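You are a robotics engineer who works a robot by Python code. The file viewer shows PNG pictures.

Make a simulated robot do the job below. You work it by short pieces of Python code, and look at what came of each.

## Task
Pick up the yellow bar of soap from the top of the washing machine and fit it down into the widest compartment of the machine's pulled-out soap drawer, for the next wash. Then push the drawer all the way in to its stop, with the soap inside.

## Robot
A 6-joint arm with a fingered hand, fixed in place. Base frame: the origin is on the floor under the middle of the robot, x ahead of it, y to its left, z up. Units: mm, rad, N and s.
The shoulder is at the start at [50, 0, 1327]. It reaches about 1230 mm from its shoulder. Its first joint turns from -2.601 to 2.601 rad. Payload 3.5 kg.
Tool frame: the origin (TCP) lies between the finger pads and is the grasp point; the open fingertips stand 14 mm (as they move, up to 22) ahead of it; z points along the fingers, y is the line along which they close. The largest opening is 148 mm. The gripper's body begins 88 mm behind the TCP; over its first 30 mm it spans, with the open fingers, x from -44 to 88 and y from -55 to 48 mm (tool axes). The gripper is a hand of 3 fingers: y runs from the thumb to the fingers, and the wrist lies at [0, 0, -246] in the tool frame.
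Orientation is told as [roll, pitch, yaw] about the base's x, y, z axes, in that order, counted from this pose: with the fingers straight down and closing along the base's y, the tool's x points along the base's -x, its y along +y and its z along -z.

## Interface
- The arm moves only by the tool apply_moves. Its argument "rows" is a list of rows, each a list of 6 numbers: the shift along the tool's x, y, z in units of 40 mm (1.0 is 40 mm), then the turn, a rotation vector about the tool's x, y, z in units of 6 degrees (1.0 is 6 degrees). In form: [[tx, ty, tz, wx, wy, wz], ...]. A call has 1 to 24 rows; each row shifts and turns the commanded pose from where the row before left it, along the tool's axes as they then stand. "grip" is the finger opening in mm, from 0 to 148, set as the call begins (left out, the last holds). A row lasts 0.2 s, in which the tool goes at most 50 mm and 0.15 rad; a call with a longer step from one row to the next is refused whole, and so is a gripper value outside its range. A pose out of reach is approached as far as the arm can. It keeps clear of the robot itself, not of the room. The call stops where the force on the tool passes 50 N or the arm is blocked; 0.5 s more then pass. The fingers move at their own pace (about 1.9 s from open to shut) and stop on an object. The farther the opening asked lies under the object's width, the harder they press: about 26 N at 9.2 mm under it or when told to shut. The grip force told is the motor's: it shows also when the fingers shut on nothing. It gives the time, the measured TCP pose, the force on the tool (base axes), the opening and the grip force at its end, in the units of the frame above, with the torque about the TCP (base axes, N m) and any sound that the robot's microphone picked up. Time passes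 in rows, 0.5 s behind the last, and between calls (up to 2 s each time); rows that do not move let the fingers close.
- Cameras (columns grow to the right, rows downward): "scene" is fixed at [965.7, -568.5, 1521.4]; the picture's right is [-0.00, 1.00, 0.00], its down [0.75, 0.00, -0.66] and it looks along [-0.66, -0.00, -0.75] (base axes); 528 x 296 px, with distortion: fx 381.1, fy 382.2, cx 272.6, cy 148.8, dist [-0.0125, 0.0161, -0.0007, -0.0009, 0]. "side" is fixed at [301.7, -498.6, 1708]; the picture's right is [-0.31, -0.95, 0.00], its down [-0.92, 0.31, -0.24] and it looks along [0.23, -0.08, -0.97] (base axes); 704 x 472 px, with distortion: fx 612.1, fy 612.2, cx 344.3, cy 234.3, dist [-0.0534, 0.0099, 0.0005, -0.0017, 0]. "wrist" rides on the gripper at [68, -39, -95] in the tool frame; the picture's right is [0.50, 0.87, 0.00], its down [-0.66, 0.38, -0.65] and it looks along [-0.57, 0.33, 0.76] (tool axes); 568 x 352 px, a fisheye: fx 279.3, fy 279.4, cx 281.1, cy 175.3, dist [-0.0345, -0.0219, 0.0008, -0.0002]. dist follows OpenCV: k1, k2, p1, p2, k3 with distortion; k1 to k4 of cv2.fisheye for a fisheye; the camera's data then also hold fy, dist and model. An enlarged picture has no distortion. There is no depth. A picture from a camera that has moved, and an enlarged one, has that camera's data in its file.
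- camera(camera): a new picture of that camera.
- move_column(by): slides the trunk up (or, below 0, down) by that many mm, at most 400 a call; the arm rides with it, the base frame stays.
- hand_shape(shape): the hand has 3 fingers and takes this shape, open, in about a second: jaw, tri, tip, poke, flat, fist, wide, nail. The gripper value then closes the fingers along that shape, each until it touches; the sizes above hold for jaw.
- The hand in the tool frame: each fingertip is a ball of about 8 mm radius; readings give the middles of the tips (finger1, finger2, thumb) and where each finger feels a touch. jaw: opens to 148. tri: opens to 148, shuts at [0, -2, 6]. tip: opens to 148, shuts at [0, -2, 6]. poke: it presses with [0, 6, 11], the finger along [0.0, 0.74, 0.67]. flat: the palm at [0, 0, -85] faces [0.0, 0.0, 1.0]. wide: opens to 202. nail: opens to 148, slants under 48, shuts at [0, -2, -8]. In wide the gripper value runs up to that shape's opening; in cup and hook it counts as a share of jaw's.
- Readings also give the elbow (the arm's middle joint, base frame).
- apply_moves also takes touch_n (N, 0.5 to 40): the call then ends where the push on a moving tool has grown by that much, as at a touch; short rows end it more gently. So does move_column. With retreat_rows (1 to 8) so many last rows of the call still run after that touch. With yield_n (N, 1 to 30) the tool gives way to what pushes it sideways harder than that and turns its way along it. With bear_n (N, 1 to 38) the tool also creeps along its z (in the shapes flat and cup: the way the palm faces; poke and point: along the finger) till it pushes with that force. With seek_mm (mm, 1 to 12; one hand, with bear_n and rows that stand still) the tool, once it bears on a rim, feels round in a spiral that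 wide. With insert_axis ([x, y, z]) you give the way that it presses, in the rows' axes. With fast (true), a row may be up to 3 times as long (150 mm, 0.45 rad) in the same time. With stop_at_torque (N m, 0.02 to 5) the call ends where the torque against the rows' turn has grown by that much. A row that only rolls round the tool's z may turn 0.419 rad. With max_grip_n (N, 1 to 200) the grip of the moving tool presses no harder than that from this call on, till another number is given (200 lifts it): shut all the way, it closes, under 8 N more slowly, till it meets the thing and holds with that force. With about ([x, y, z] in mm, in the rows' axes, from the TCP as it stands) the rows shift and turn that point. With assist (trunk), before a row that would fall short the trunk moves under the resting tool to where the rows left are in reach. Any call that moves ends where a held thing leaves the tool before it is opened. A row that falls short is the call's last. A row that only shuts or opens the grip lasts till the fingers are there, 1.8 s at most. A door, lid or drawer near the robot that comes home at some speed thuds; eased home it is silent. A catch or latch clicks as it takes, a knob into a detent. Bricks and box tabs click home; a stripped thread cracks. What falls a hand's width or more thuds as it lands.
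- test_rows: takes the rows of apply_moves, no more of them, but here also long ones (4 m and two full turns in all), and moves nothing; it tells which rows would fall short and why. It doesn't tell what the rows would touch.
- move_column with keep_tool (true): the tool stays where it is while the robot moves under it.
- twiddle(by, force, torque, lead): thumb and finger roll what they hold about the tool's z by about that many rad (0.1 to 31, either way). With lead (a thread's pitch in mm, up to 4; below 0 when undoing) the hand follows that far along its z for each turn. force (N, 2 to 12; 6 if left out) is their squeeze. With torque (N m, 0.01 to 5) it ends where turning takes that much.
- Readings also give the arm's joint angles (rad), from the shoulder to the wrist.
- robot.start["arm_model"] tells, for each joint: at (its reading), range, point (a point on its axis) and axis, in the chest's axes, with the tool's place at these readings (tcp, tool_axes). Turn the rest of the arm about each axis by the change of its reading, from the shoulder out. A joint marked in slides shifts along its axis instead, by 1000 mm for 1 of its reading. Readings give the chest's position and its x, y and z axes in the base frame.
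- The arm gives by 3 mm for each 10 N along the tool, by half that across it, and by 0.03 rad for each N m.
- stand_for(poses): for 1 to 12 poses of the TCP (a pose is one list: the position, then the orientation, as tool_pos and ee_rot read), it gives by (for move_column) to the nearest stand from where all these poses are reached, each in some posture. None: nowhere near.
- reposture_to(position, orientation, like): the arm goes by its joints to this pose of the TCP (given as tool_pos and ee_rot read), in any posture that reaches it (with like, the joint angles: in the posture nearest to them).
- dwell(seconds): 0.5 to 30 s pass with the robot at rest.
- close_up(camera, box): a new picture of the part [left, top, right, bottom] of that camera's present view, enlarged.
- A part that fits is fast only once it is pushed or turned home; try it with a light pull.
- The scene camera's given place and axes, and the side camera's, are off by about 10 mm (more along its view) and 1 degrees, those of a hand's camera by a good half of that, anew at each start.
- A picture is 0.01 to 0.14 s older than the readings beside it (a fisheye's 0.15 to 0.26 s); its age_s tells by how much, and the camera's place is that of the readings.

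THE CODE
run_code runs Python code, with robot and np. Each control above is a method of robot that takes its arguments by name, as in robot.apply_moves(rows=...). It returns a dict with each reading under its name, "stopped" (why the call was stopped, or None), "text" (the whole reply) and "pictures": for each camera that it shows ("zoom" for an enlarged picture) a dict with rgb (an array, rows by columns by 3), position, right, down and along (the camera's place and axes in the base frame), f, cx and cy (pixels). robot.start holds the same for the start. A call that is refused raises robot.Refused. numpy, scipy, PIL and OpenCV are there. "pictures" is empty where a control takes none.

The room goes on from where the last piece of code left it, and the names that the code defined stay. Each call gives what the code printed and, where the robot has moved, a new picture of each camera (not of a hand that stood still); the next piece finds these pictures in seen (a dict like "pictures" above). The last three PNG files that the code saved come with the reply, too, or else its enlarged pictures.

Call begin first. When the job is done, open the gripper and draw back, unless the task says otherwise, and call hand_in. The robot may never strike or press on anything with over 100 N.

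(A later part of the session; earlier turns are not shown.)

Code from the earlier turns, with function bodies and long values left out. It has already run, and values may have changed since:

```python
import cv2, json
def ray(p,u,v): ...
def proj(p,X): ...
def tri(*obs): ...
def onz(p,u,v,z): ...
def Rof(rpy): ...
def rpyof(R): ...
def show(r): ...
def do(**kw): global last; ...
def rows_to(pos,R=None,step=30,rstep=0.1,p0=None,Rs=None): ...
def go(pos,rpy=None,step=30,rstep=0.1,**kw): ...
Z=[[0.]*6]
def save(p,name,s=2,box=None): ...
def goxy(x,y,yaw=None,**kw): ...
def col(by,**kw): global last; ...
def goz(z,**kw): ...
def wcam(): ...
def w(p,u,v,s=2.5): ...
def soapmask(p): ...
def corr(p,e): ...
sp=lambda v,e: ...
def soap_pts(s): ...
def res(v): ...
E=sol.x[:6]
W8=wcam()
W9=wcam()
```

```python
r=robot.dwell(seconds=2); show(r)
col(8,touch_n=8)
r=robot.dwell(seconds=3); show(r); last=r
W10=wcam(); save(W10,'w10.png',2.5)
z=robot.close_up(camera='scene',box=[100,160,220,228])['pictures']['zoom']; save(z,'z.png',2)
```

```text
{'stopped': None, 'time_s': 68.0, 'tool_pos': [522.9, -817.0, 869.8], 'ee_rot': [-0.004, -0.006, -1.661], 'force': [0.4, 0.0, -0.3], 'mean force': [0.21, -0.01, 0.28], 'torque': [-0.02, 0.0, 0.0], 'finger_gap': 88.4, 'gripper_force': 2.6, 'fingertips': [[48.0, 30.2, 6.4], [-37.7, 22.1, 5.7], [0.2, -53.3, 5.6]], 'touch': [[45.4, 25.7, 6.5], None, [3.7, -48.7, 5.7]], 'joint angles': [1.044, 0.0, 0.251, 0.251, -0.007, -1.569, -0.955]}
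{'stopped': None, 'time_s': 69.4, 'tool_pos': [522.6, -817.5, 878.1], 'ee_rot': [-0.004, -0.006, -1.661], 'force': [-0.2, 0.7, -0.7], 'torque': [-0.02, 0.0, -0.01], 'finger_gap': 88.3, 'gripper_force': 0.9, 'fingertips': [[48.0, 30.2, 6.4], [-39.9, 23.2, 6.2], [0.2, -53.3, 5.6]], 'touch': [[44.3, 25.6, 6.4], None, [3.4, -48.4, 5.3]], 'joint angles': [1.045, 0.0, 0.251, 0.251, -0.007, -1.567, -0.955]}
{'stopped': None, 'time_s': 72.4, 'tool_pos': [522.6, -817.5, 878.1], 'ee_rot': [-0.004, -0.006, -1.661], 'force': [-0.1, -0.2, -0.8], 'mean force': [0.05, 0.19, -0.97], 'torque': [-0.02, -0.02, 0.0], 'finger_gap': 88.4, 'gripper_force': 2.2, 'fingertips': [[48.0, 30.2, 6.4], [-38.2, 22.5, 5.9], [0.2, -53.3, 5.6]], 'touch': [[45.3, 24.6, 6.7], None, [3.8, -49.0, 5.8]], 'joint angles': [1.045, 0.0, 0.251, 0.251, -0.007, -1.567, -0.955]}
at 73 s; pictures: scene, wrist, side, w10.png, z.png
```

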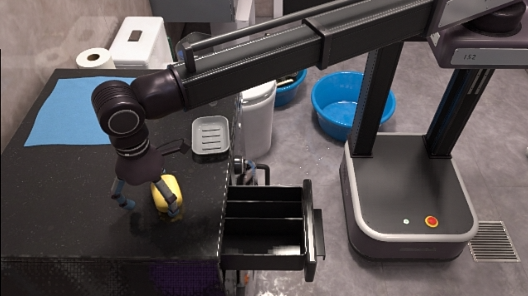

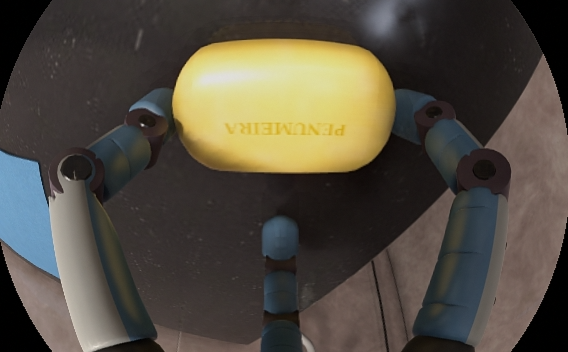

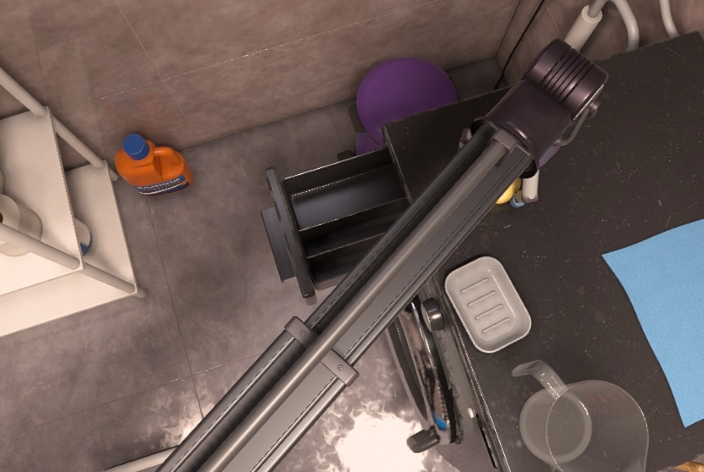

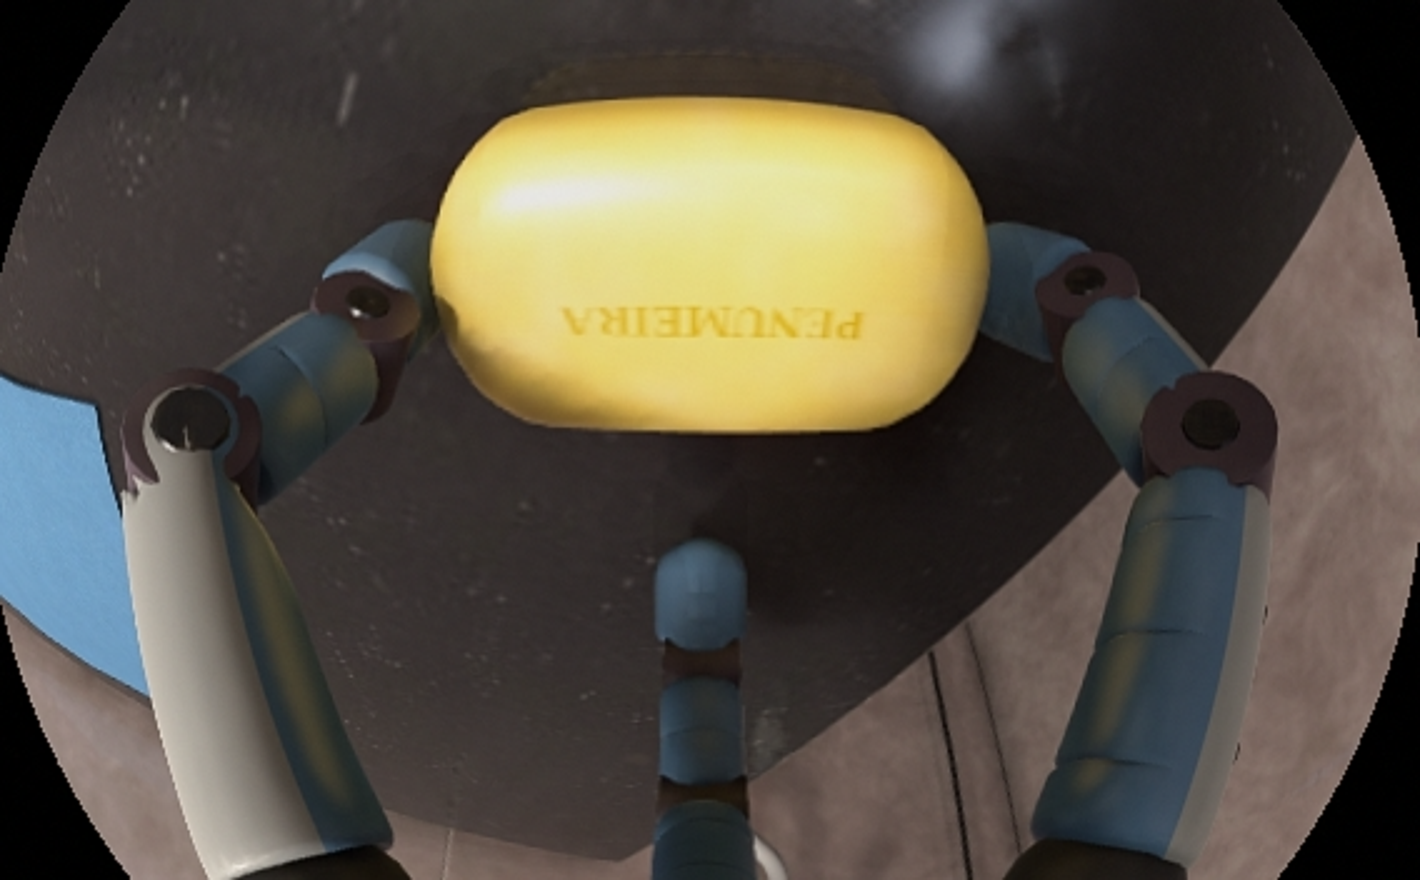

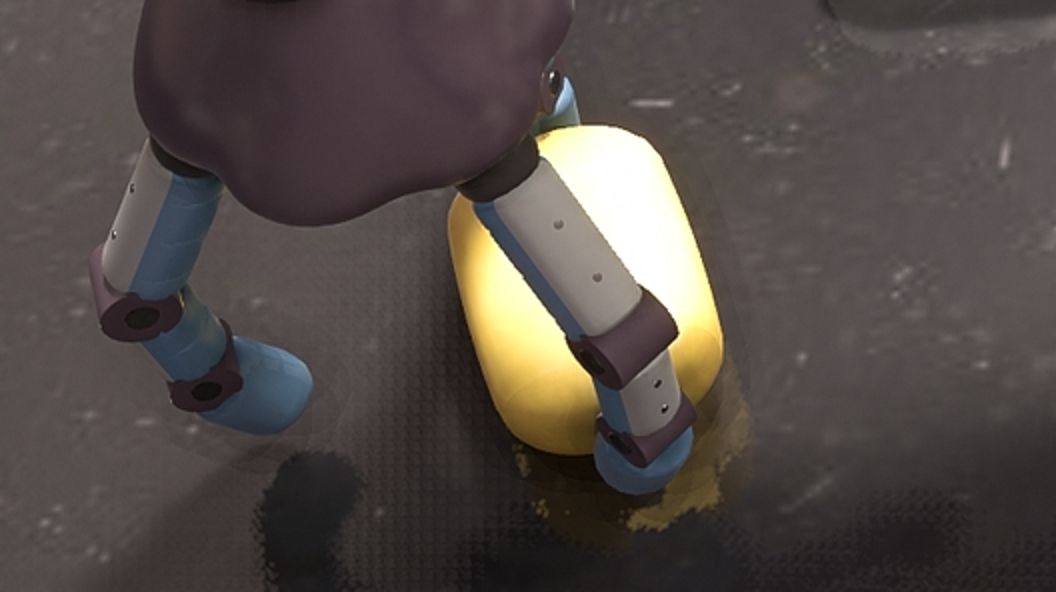

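```python
def sstat(p):
    c=soapmask(p); M=cv2.moments(c.astype(np.float32)); return round(M['m10']/M['m00'],1),round(M['m01']/M['m00'],1),round(M['m00'])
print(sstat(W9),sstat(W10))
for i in range(2):
    r=robot.dwell(seconds=5); last=r; print(r['mean force'],r['gripper_force'],r['fingertips'],r.get('touch'),sstat(wcam()))
```

```text
(284.4, 105.8, 25604) (284.3, 105.0, 25303)
[-0.08, 0.01, -0.88] 4.2 [[48.0, 30.2, 6.4], [-37.8, 22.2, 5.7], [0.2, -53.3, 5.6]] [[45.4, 24.6, 6.1], None, [2.8, -49.1, 6.3]] (284.1, 105.8, 25442)
[0.06, 0.22, -0.89] 3.8 [[48.0, 30.2, 6.4], [-39.4, 23.2, 6.5], [0.2, -53.3, 5.6]] [[44.6, 25.4, 6.0], None, [3.4, -50.7, 6.2]] (284.4, 105.7, 25249)
at 84 s; pictures: scene, wrist, side
```

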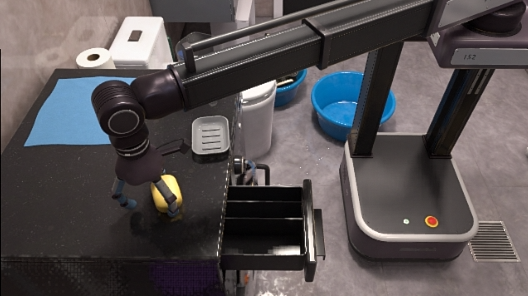

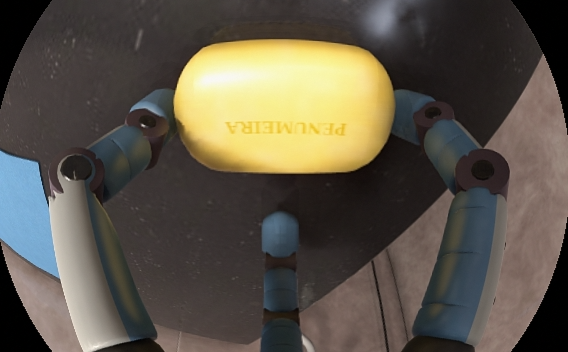

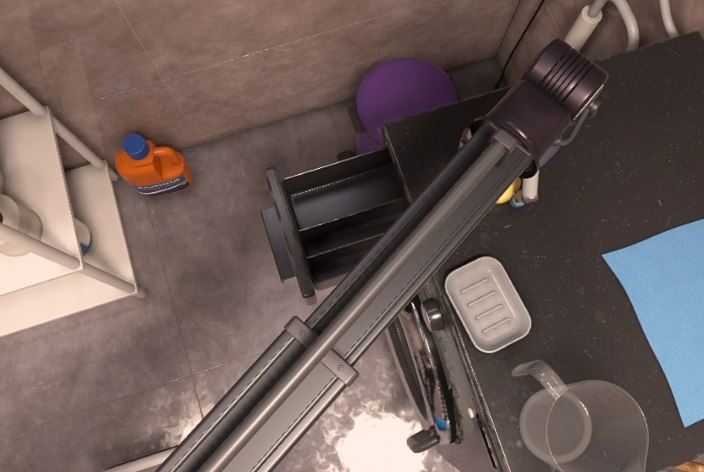

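```python
col(10,touch_n=8)
yawp=np.radians(-30.2)
r=goxy(606,-770,yawp,step=6,rstep=0.05); print(sstat(wcam()))
assert not r['stopped'] and r.get('touch')
r=goxy(606,-586,yawp,step=10)
W11=wcam(); P11=dict(last); save(W11,'w11.png',2.5); print(sstat(W11))
z=robot.close_up(camera='scene',box=[180,160,360,290])['pictures']['zoom']; save(z,'z.png',2.5)
```

```text
{'stopped': None, 'time_s': 85.4, 'tool_pos': [523.8, -817.8, 887.1], 'ee_rot': [-0.004, -0.006, -1.661], 'force': [0.5, 0.7, -1.5], 'torque': [-0.01, -0.03, 0.04], 'finger_gap': 88.4, 'gripper_force': 4.1, 'fingertips': [[48.0, 30.2, 6.4], [-38.0, 21.9, 5.8], [0.2, -53.3, 5.6]], 'touch': [[45.0, 24.5, 5.7], None, [3.4, -48.5, 5.6]], 'joint angles': [1.044, 0.0, 0.251, 0.251, -0.007, -1.567, -0.955]}
{'stopped': None, 'time_s': 90.6, 'tool_pos': [605.3, -770.5, 889.1], 'ee_rot': [0.004, -0.004, -0.532], 'force': [-0.6, 0.2, -0.8], 'torque': [-0.02, -0.04, 0.0], 'finger_gap': 89.0, 'gripper_force': 4.1, 'fingertips': [[48.0, 30.2, 6.4], [-39.3, 22.7, 6.6], [0.2, -53.3, 5.6]], 'touch': [[44.9, 25.0, 7.2], None, [3.5, -48.8, 6.0]], 'joint angles': [0.946, 0.0, 0.255, 0.255, 0.003, -1.569, -1.986], "joints allow a turn about the tool's z of": [4.887, -0.873]}
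(283.8, 106.4, 25658)
{'stopped': None, 'time_s': 95.5, 'tool_pos': [606.6, -585.1, 888.4], 'ee_rot': [-0.002, 0.002, -0.522], 'force': [-0.7, 0.4, -0.9], 'torque': [0.0, 0.01, -0.01], 'finger_gap': 88.4, 'gripper_force': 3.0, 'fingertips': [[47.8, 29.6, 6.1], [-38.4, 21.9, 5.6], [0.2, -53.3, 5.6]], 'touch': [[45.5, 24.6, 6.1], None, [3.5, -49.1, 5.5]], 'joint angles': [0.81, 0.0, 0.183, 0.183, -0.003, -1.573, -1.857], "joints allow a turn about the tool's z of": [4.712, -1.047]}
(283.9, 105.8, 25636)
at 96 s; pictures: scene, wrist, side, w11.png, z.png
```

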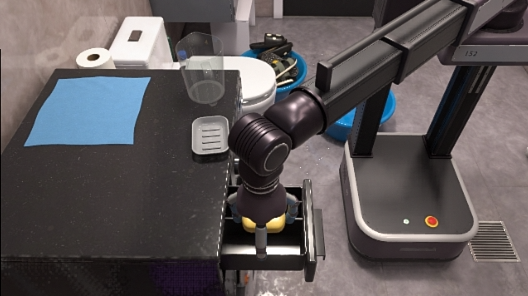

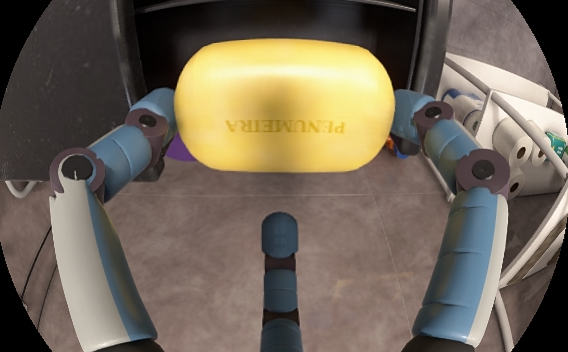

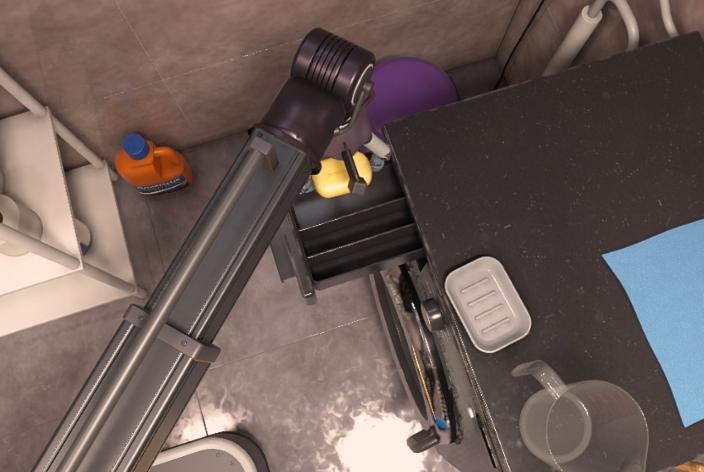

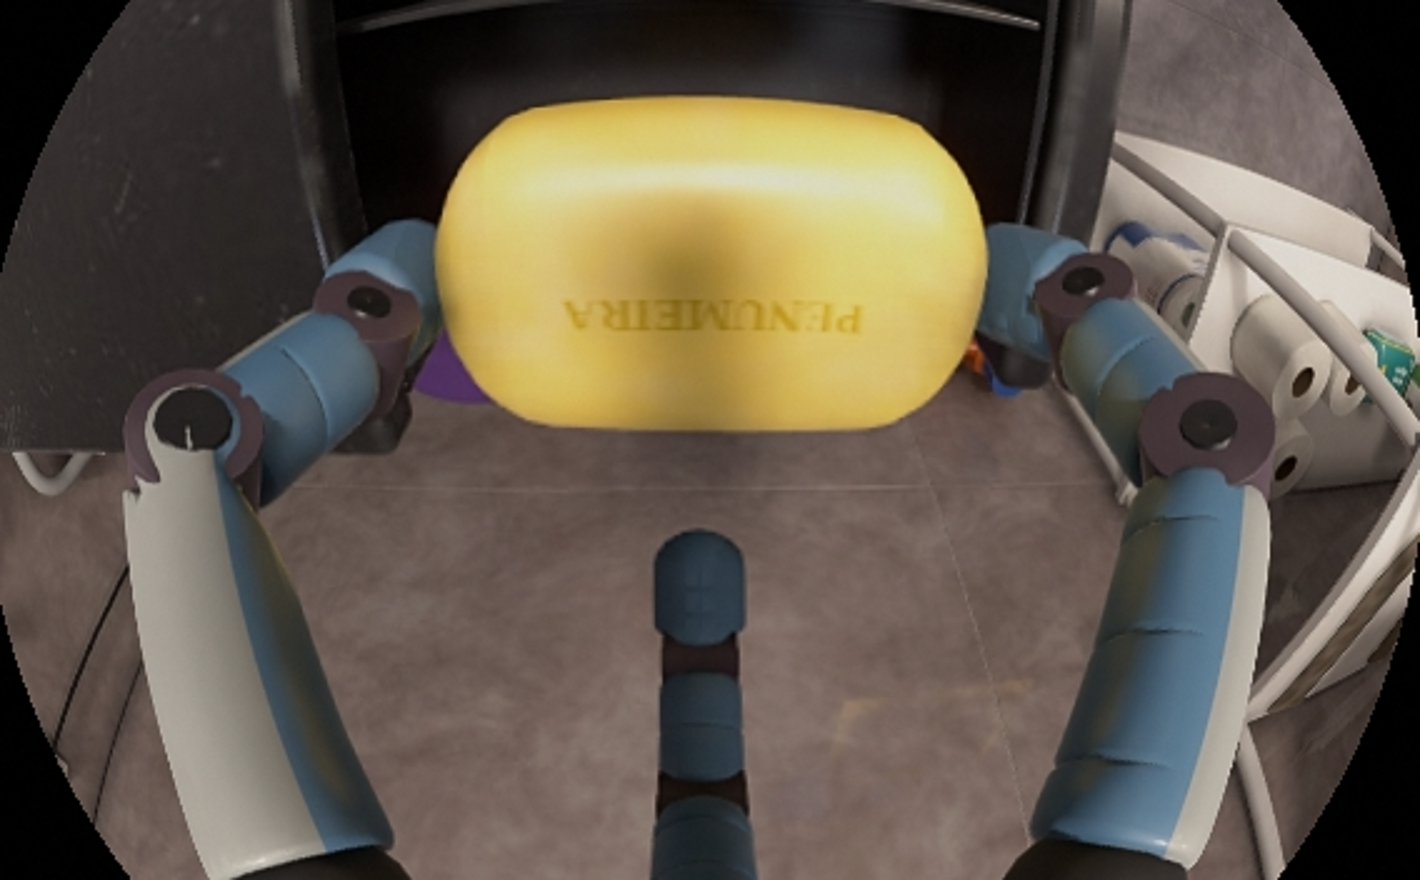

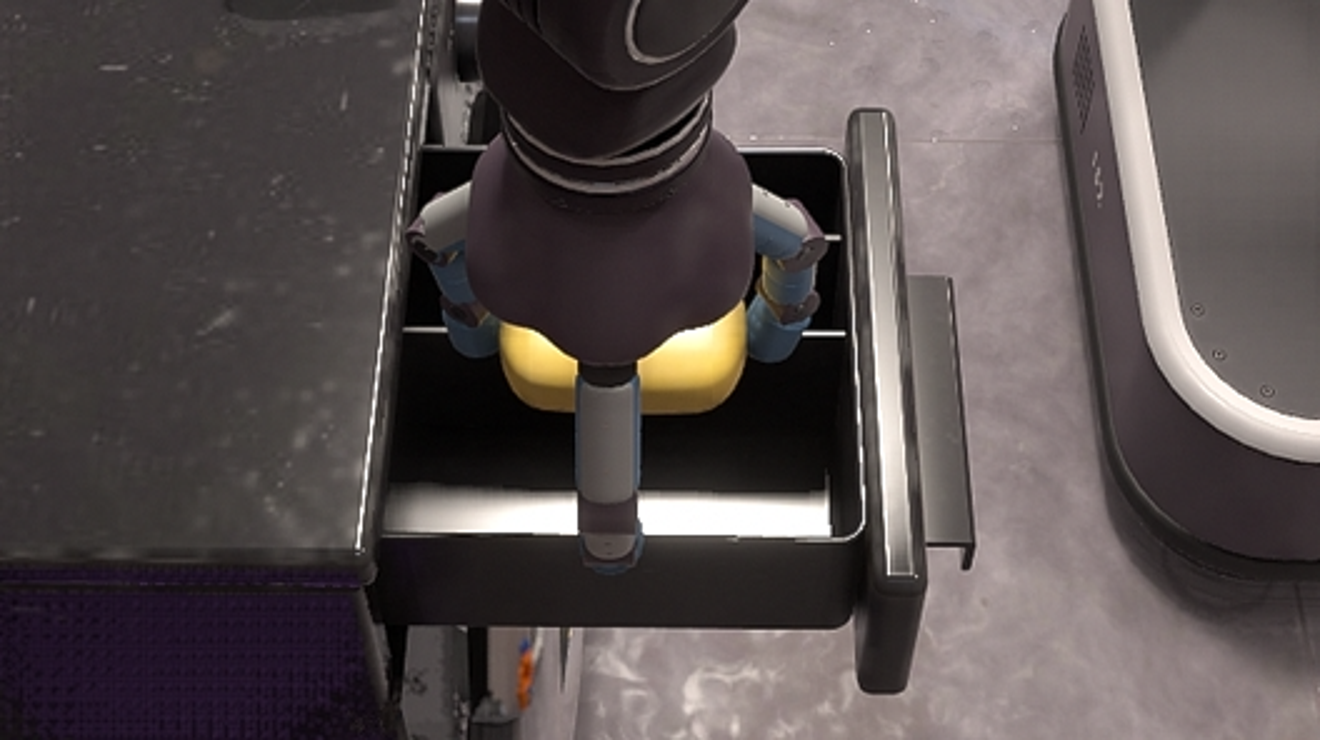

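```python
q=corr(W11,E)
for n,uv,z_ in (('div1 back',(338,30),816),('div1 front',(1040,25),816),('front wall',(1022,220),818),('machine edge',(288,60),848),('machine edge',(325,250),848),('machine low edge',(345,100),820)):
    print(n,onz(*w(q,*uv),z_))
r=goz(845,touch_n=2.5)
W12=wcam(); save(W12,'w12.png',2.5); print(sstat(W12))
z=robot.close_up(camera='scene',box=[180,160,360,290])['pictures']['zoom']; save(z,'z.png',2.5)
z=robot.close_up(camera='side',box=[260,120,440,270])['pictures']['zoom']; save(z,'z2.png',1.8)
```

```text
div1 back [ 534.6 -678.4  816. ]
div1 front [ 534.3 -503.1  816. ]
front wall [ 590.1 -500.1  818. ]
machine edge [ 536.8 -674.8  848. ]
machine edge [ 584.3 -674.7  848. ]
machine low edge [ 554.  -676.8  820. ]
{'stopped': None, 'time_s': 99.3, 'tool_pos': [605.4, -586.8, 844.5], 'ee_rot': [-0.002, 0.004, -0.522], 'force': [0.4, 0.0, -1.3], 'torque': [-0.01, -0.01, 0.02], 'finger_gap': 88.2, 'gripper_force': 2.8, 'fingertips': [[47.8, 29.6, 6.1], [-39.1, 22.0, 6.0], [0.2, -53.3, 5.6]], 'touch': [[44.8, 24.8, 6.1], None, [3.6, -49.3, 6.7]], 'joint angles': [0.81, 0.0, 0.183, 0.183, -0.002, -1.573, -1.857]}
(283.7, 105.9, 25876)
at 100 s; pictures: scene, wrist, side, w12.png, z.png, z2.png
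```

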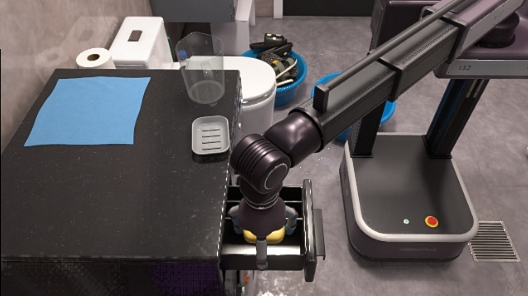

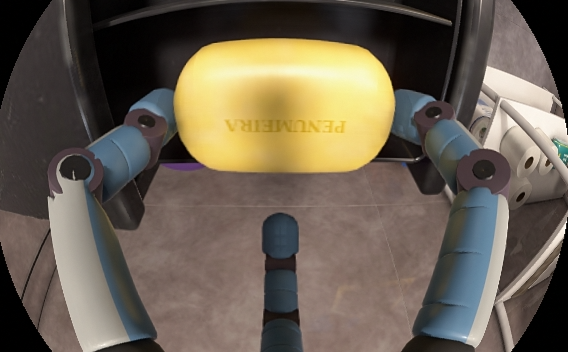

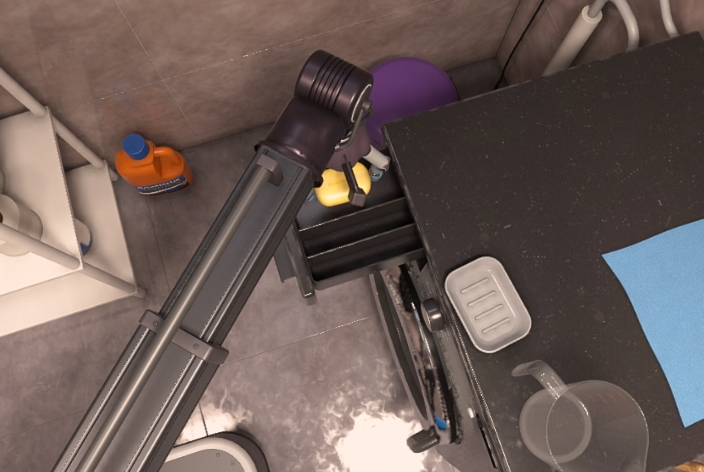

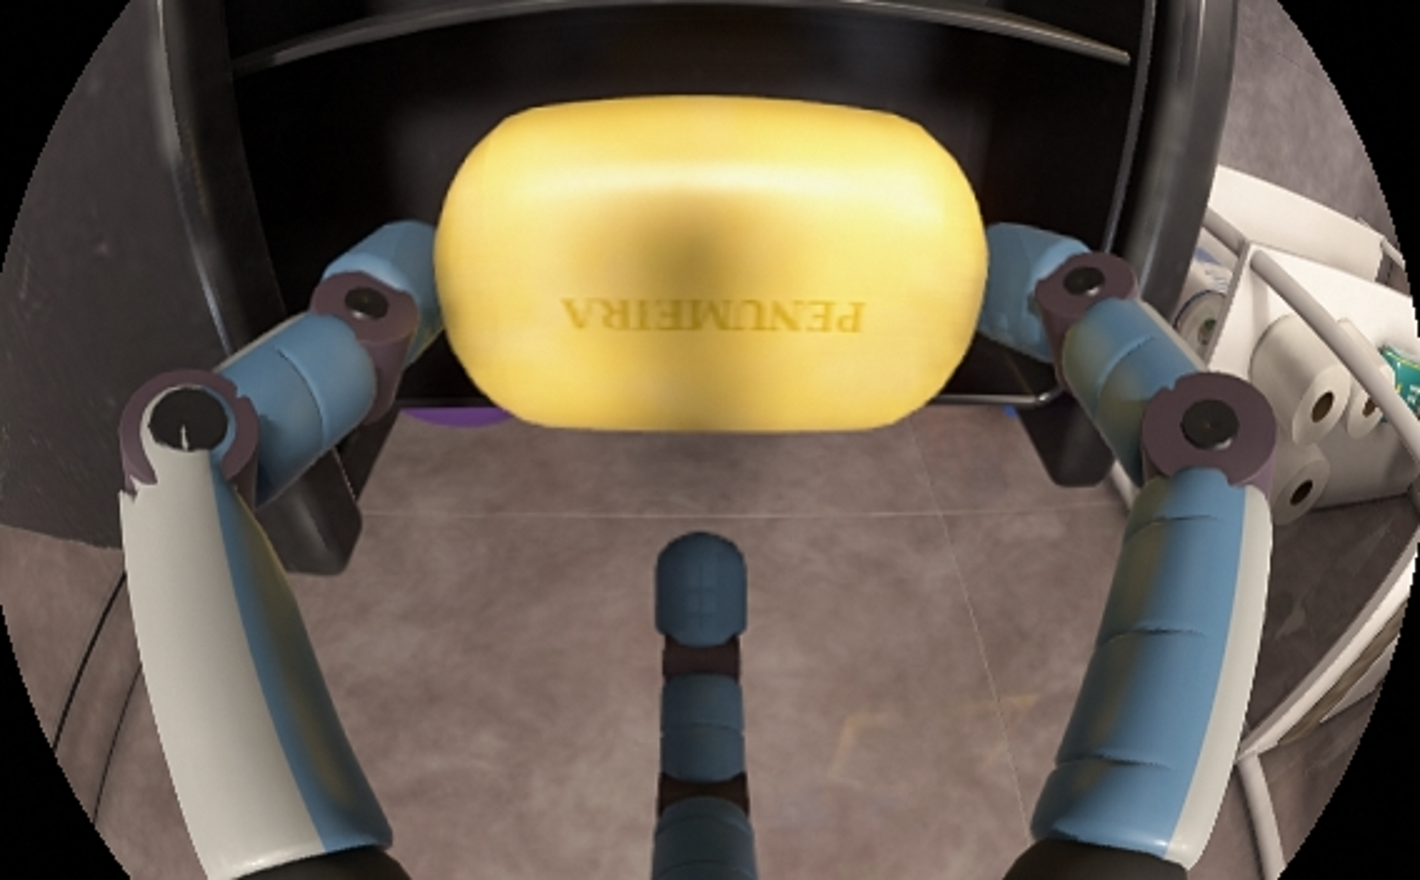

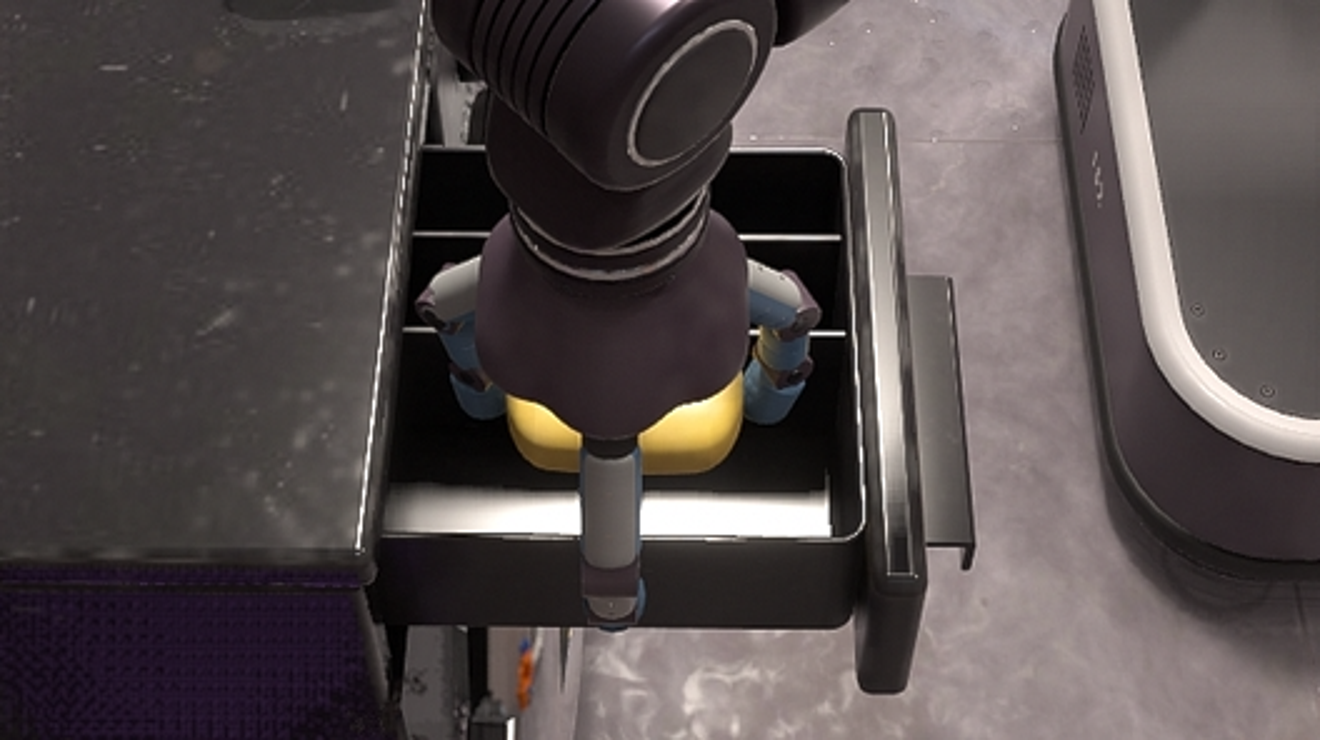

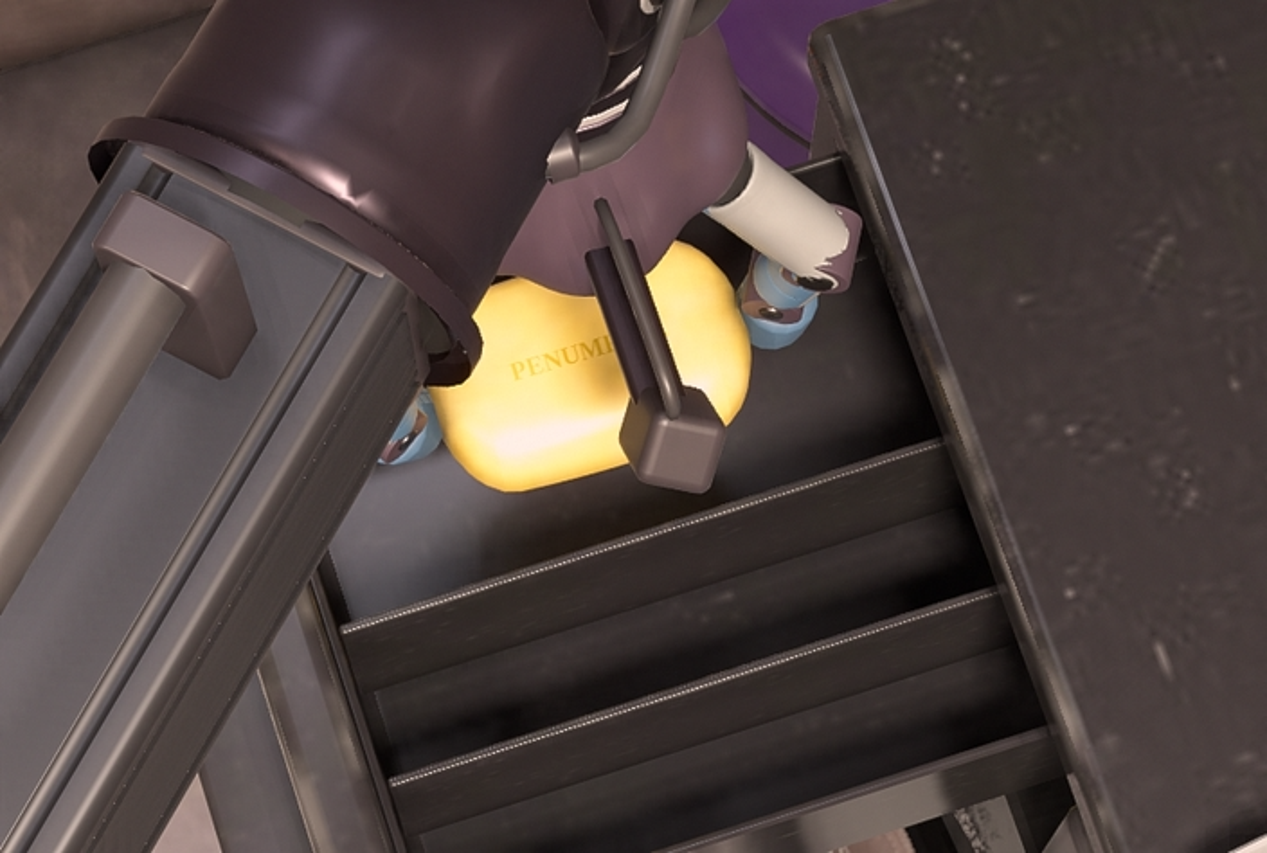

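```python
q=corr(W12,E)
for n,uv,z_ in (('div1',(700,2),816),('far rim',(980,401),818),('far rim',(440,402),818),('front wall',(1122,170),818)):
    print(n,onz(*w(q,*uv),z_))
r=goz(800,touch_n=2.5)
W13=wcam(); save(W13,'w13.png',2.5); print(sstat(W13))
z=robot.close_up(camera='scene',box=[180,160,360,290])['pictures']['zoom']; save(z,'z.png',2.5)
```

```text
div1 [ 537.1 -586.6  816. ]
far rim [ 621.  -520.9  818. ]
far rim [ 621.1 -646.3  818. ]
front wall [ 560.  -500.1  818. ]
{'stopped': None, 'time_s': 103.5, 'tool_pos': [606.6, -585.2, 801.3], 'ee_rot': [-0.002, 0.004, -0.522], 'force': [0.1, -0.2, -1.2], 'torque': [0.02, -0.06, 0.0], 'finger_gap': 88.8, 'gripper_force': 1.3, 'fingertips': [[47.8, 29.6, 6.1], [-38.6, 22.2, 5.6], [0.2, -53.3, 5.6]], 'touch': [[45.1, 25.4, 5.8], None, [3.4, -49.8, 6.2]], 'joint angles': [0.81, 0.0, 0.185, 0.185, -0.002, -1.573, -1.857]}
(283.7, 106.1, 25200)
at 104 s; pictures: scene, wrist, side, w13.png, z.png
```

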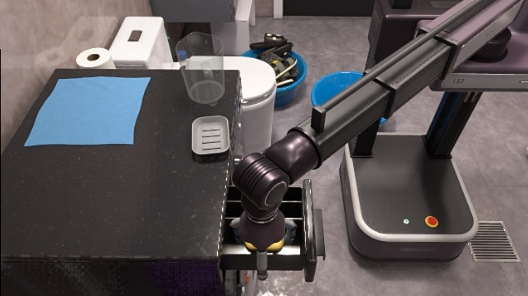

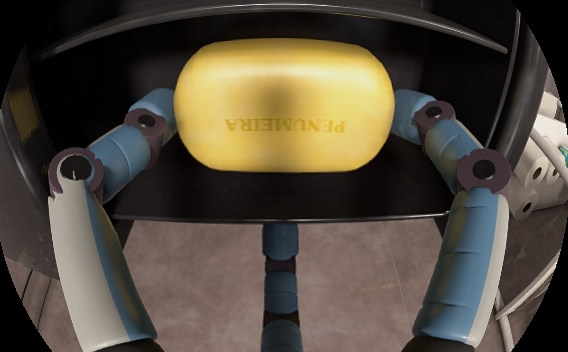

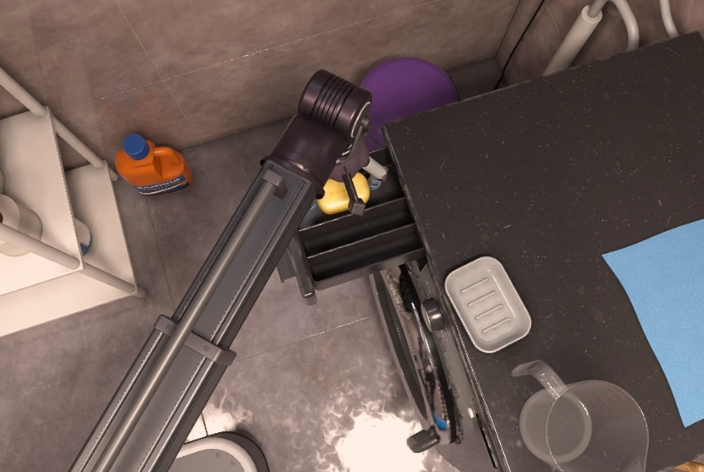

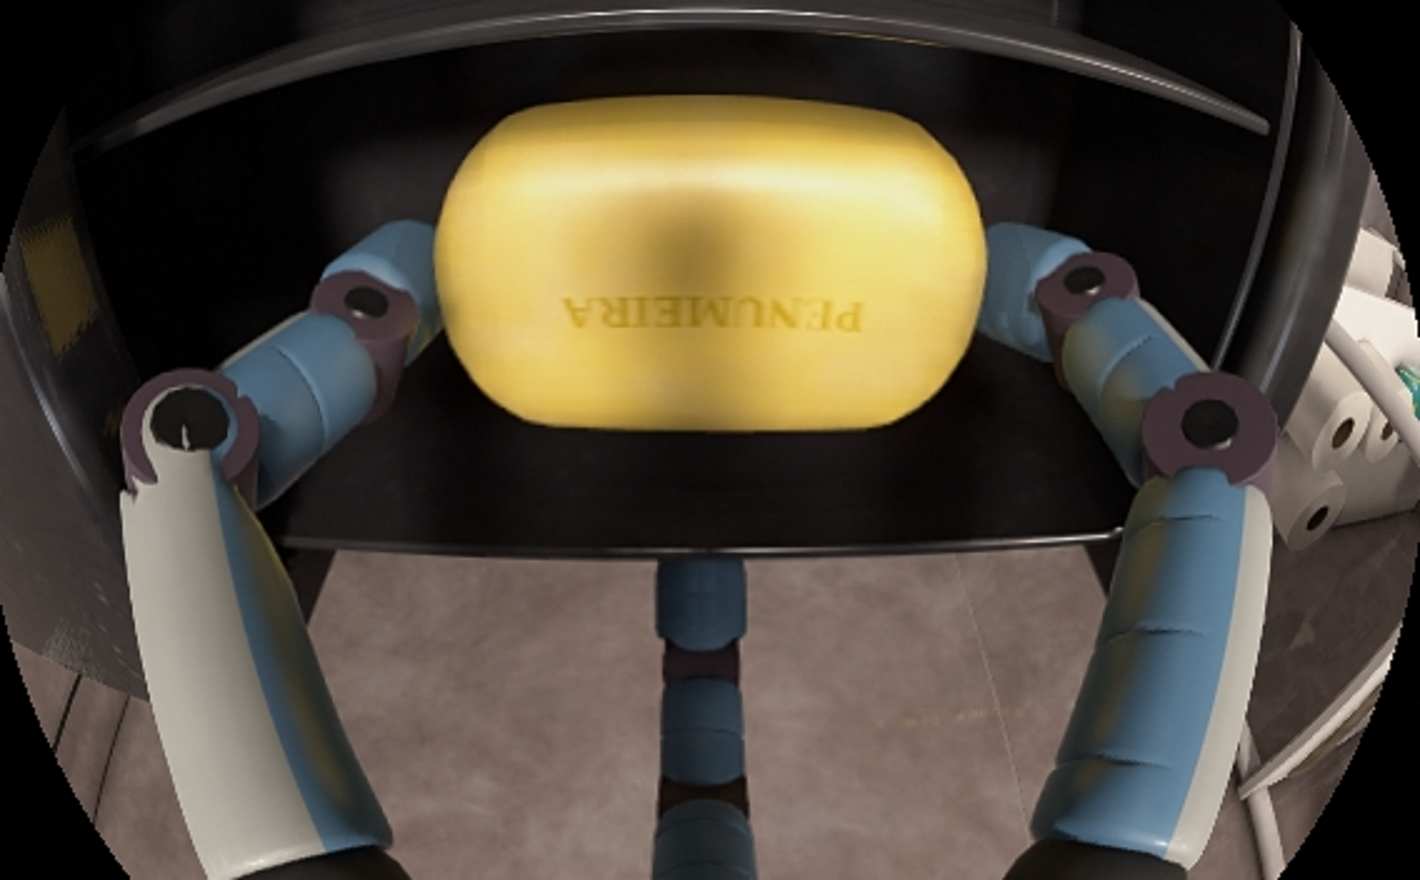

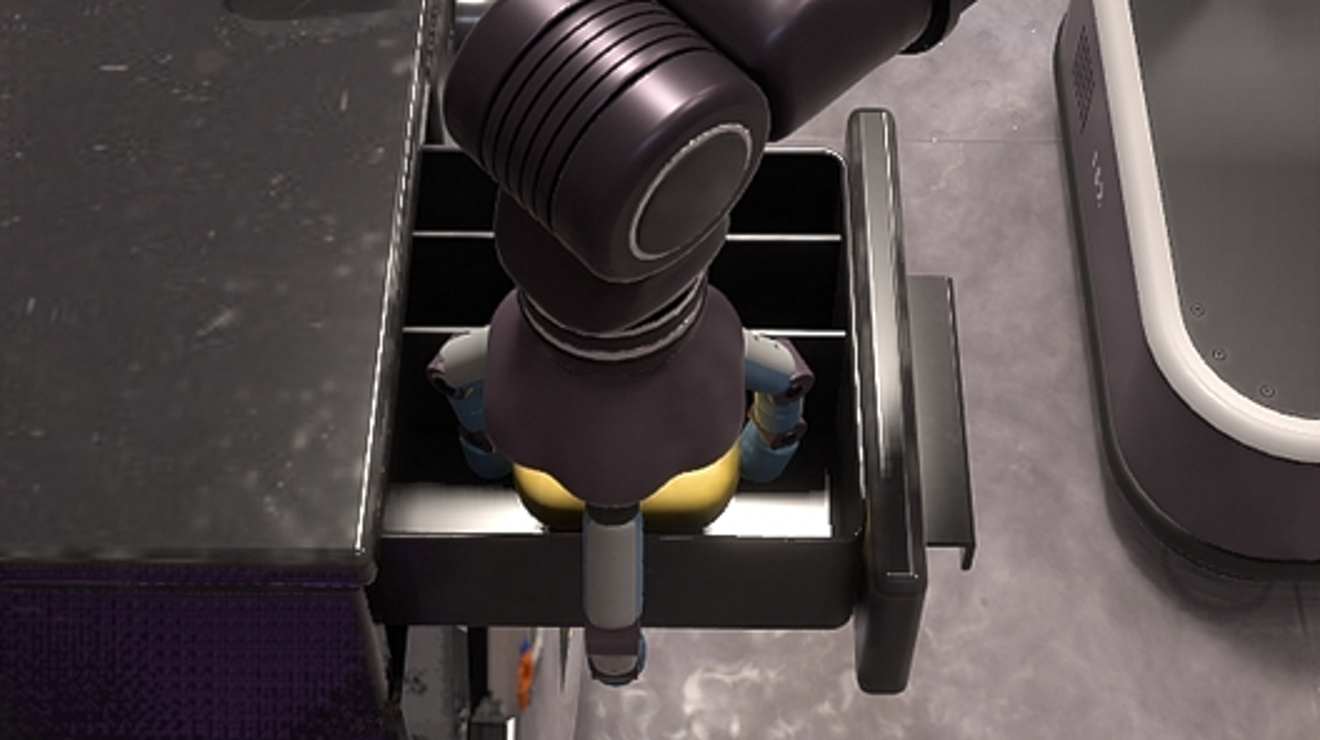

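```python
r=goz(760,touch_n=2.0)
r=robot.dwell(seconds=1.5); last=r; show(r)
W14=wcam(); save(W14,'w14.png',2.5); print(sstat(W14))
z=robot.close_up(camera='scene',box=[180,160,360,290])['pictures']['zoom']; save(z,'z.png',2.5)
```

```text
{'stopped': 'the force on the tool changed by as much as was asked; the commanded pose is now the measured one', 'time_s': 107.2, 'tool_pos': [606.3, -585.2, 763.4], 'ee_rot': [-0.002, 0.004, -0.522], 'force': [-0.1, -0.4, -1.5], 'torque': [0.0, -0.05, -0.02], 'finger_gap': 88.9, 'gripper_force': 2.1, 'fingertips': [[47.8, 29.6, 6.1], [-38.8, 22.2, 5.6], [0.2, -53.3, 5.6]], 'touch': [[45.3, 25.1, 5.9], None, [3.4, -48.9, 5.7]], 'joint angles': [0.81, 0.0, 0.185, 0.185, -0.003, -1.574, -1.857]}
{'stopped': None, 'time_s': 108.7, 'tool_pos': [606.3, -585.2, 763.4], 'ee_rot': [-0.002, 0.004, -0.522], 'force': [0.3, -0.6, -1.2], 'mean force': [-0.02, 0.1, -1.02], 'torque': [-0.03, -0.05, -0.04], 'finger_gap': 88.9, 'gripper_force': 2.1, 'fingertips': [[47.8, 29.6, 6.1], [-38.8, 22.2, 5.6], [0.2, -53.3, 5.6]], 'touch': [[44.7, 24.9, 5.1], None, [3.1, -48.5, 6.1]], 'joint angles': [0.81, 0.0, 0.183, 0.185, -0.002, -1.573, -1.857]}
(284.8, 117.6, 20870)
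at 109 s; pictures: scene, wrist, side, w14.png, z.png
```

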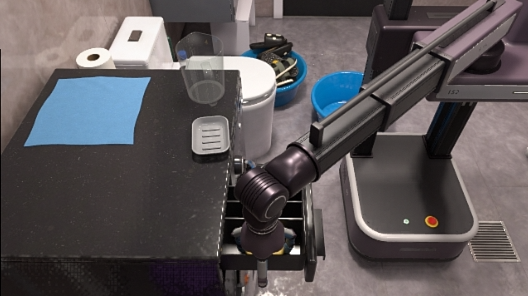

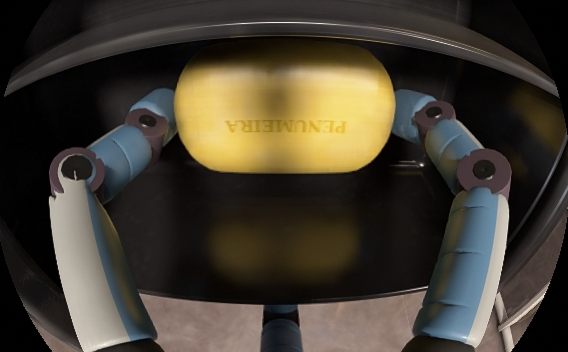

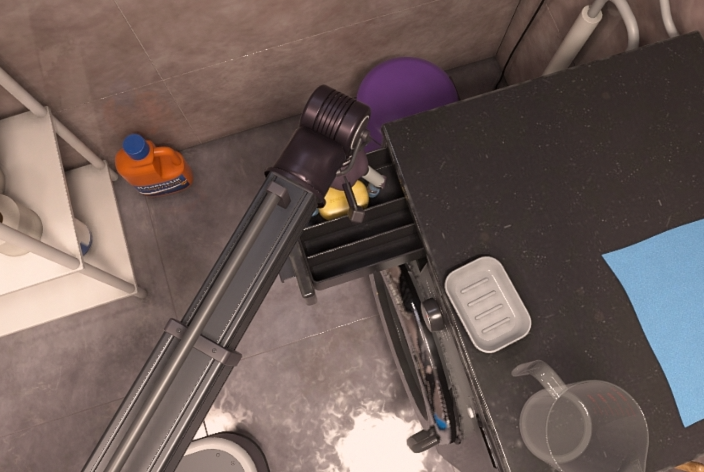

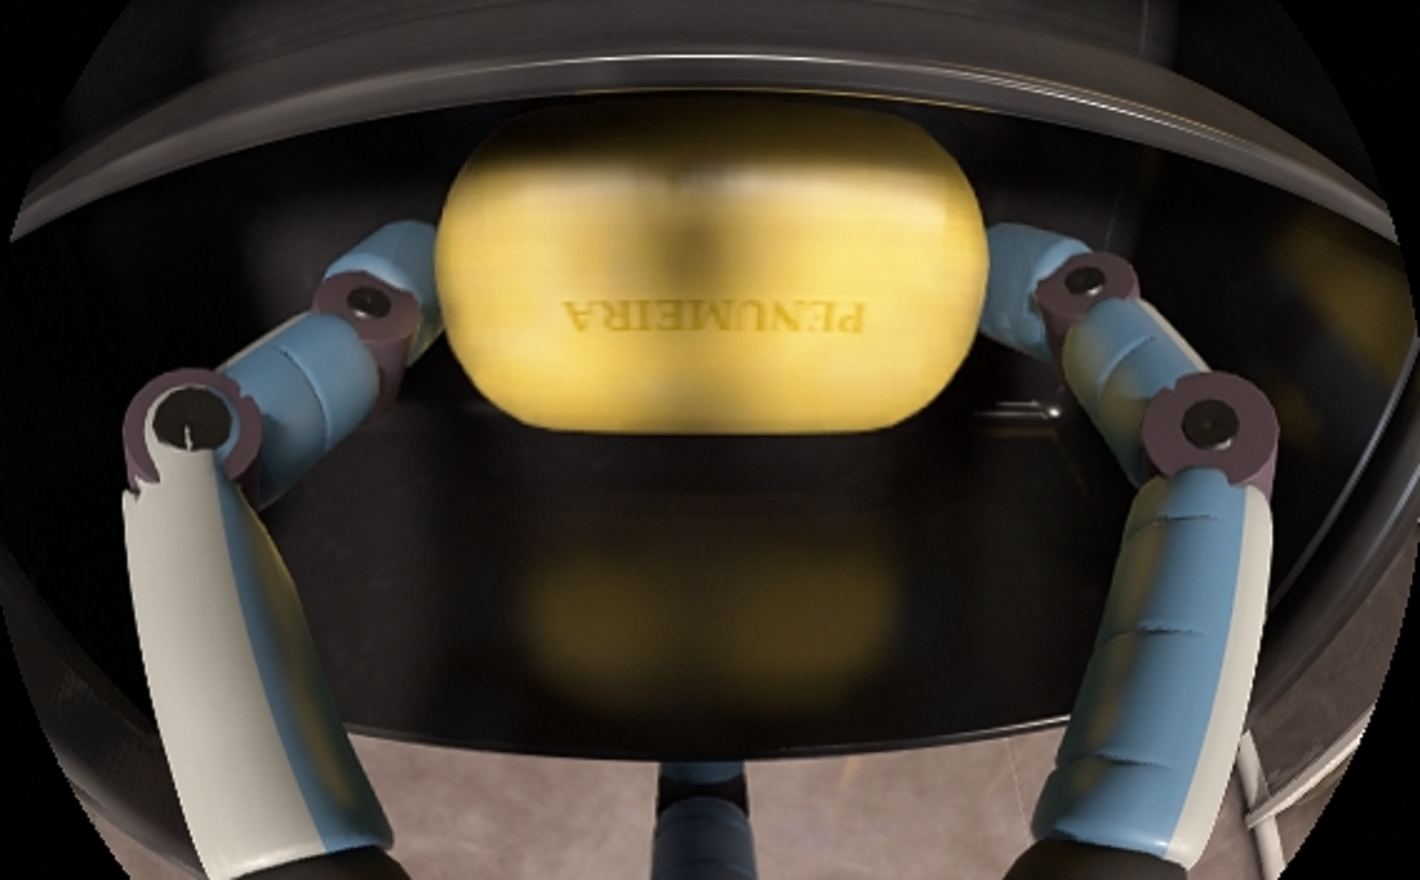

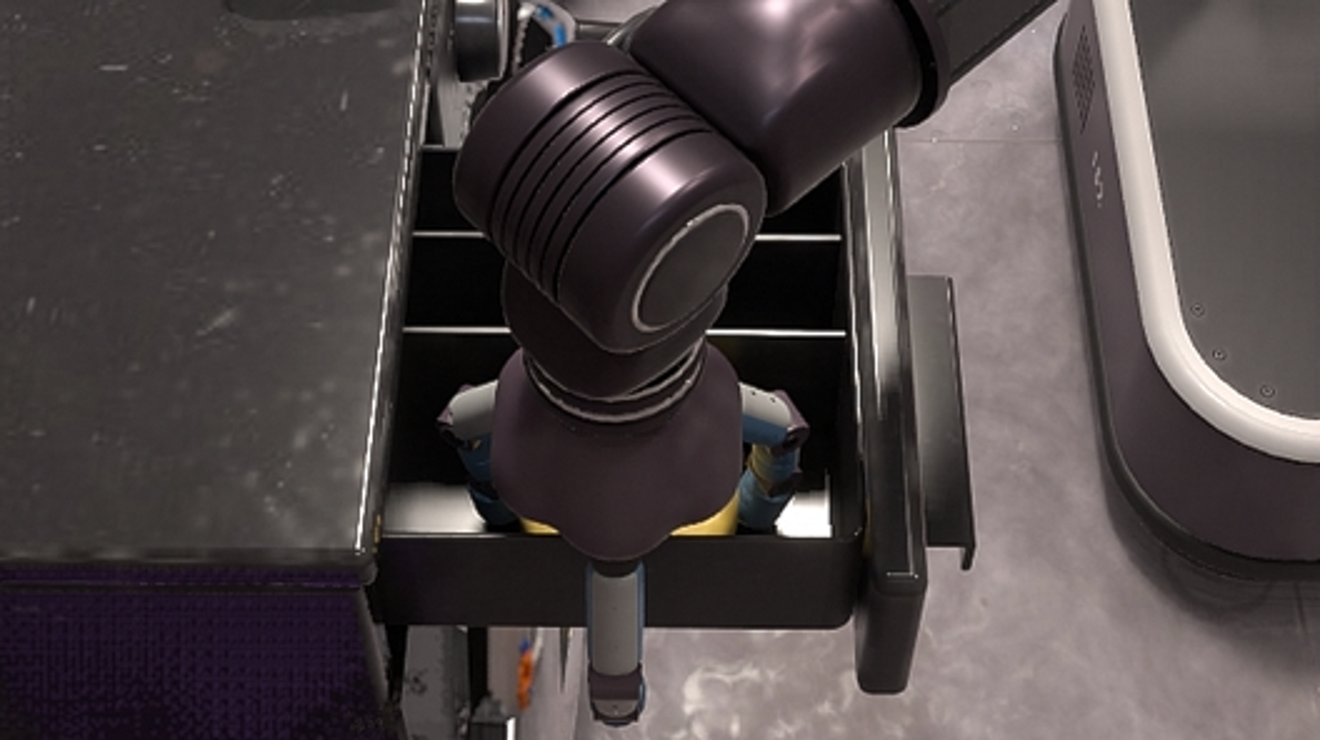

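```python
col(-1.5,touch_n=3)
r=robot.dwell(seconds=1); last=r; print(r['mean force'])
r=do(rows=Z*3,grip=104); show(r)
r=do(rows=Z*3,grip=116); show(r)
W15=wcam(); save(W15,'w15.png',2.5)
if not r.get('touch'):
    goz(890,touch_n=3)
    W16=wcam(); save(W16,'w16.png',2.5)
```

```text
{'stopped': None, 'time_s': 109.8, 'tool_pos': [606.6, -585.8, 761.9], 'ee_rot': [-0.002, 0.004, -0.522], 'force': [0.2, 0.3, 1.0], 'torque': [-0.04, 0.03, 0.03], 'finger_gap': 88.9, 'gripper_force': 2.2, 'fingertips': [[47.8, 29.6, 6.1], [-38.8, 22.2, 5.6], [0.2, -53.3, 5.6]], 'touch': [[45.1, 25.7, 5.8], None, [3.1, -48.6, 5.8]], 'joint angles': [0.81, 0.0, 0.185, 0.185, -0.002, -1.573, -1.857]}
[0.06, 0.28, 0.91]
{'stopped': None, 'time_s': 112.5, 'tool_pos': [605.3, -585.4, 759.9], 'ee_rot': [-0.002, 0.004, -0.522], 'force': [-0.4, 0.4, 0.0], 'mean force': [-0.09, -0.03, 0.6], 'torque': [-0.02, 0.0, 0.0], 'finger_gap': 104.6, 'gripper_force': 0.2, 'fingertips': [[51.9, 31.5, 6.0], [-51.7, 30.1, 6.1], [-0.2, -61.1, 5.2]], 'joint angles': [0.81, 0.0, 0.185, 0.185, -0.003, -1.574, -1.857], "joints allow a turn about the tool's z of": [4.712, -1.047]}
{'stopped': None, 'time_s': 113.7, 'tool_pos': [605.3, -585.5, 759.9], 'ee_rot': [-0.002, 0.004, -0.522], 'force': [0.0, 0.3, -0.1], 'mean force': [-0.11, -0.08, 0.31], 'torque': [0.0, -0.03, 0.01], 'finger_gap': 115.3, 'gripper_force': 0.1, 'fingertips': [[56.9, 33.0, 5.3], [-56.6, 33.2, 5.8], [0.6, -65.8, 5.4]], 'joint angles': [0.81, 0.0, 0.185, 0.185, -0.003, -1.574, -1.857], "joints allow a turn about the tool's z of": [4.712, -1.047]}
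{'stopped': None, 'time_s': 122.9, 'tool_pos': [606.6, -585.2, 889.5], 'ee_rot': [-0.002, 0.004, -0.522], 'force': [-0.3, 0.4, 0.6], 'torque': [0.0, 0.01, 0.01], 'finger_gap': 115.3, 'gripper_force': 0.0, 'fingertips': [[56.9, 33.0, 5.3], [-56.6, 33.2, 5.8], [0.6, -65.8, 5.4]], 'joint angles': [0.81, 0.0, 0.185, 0.185, -0.003, -1.574, -1.857]}
at 123 s; pictures: scene, wrist, side, w15.png, w16.png
```

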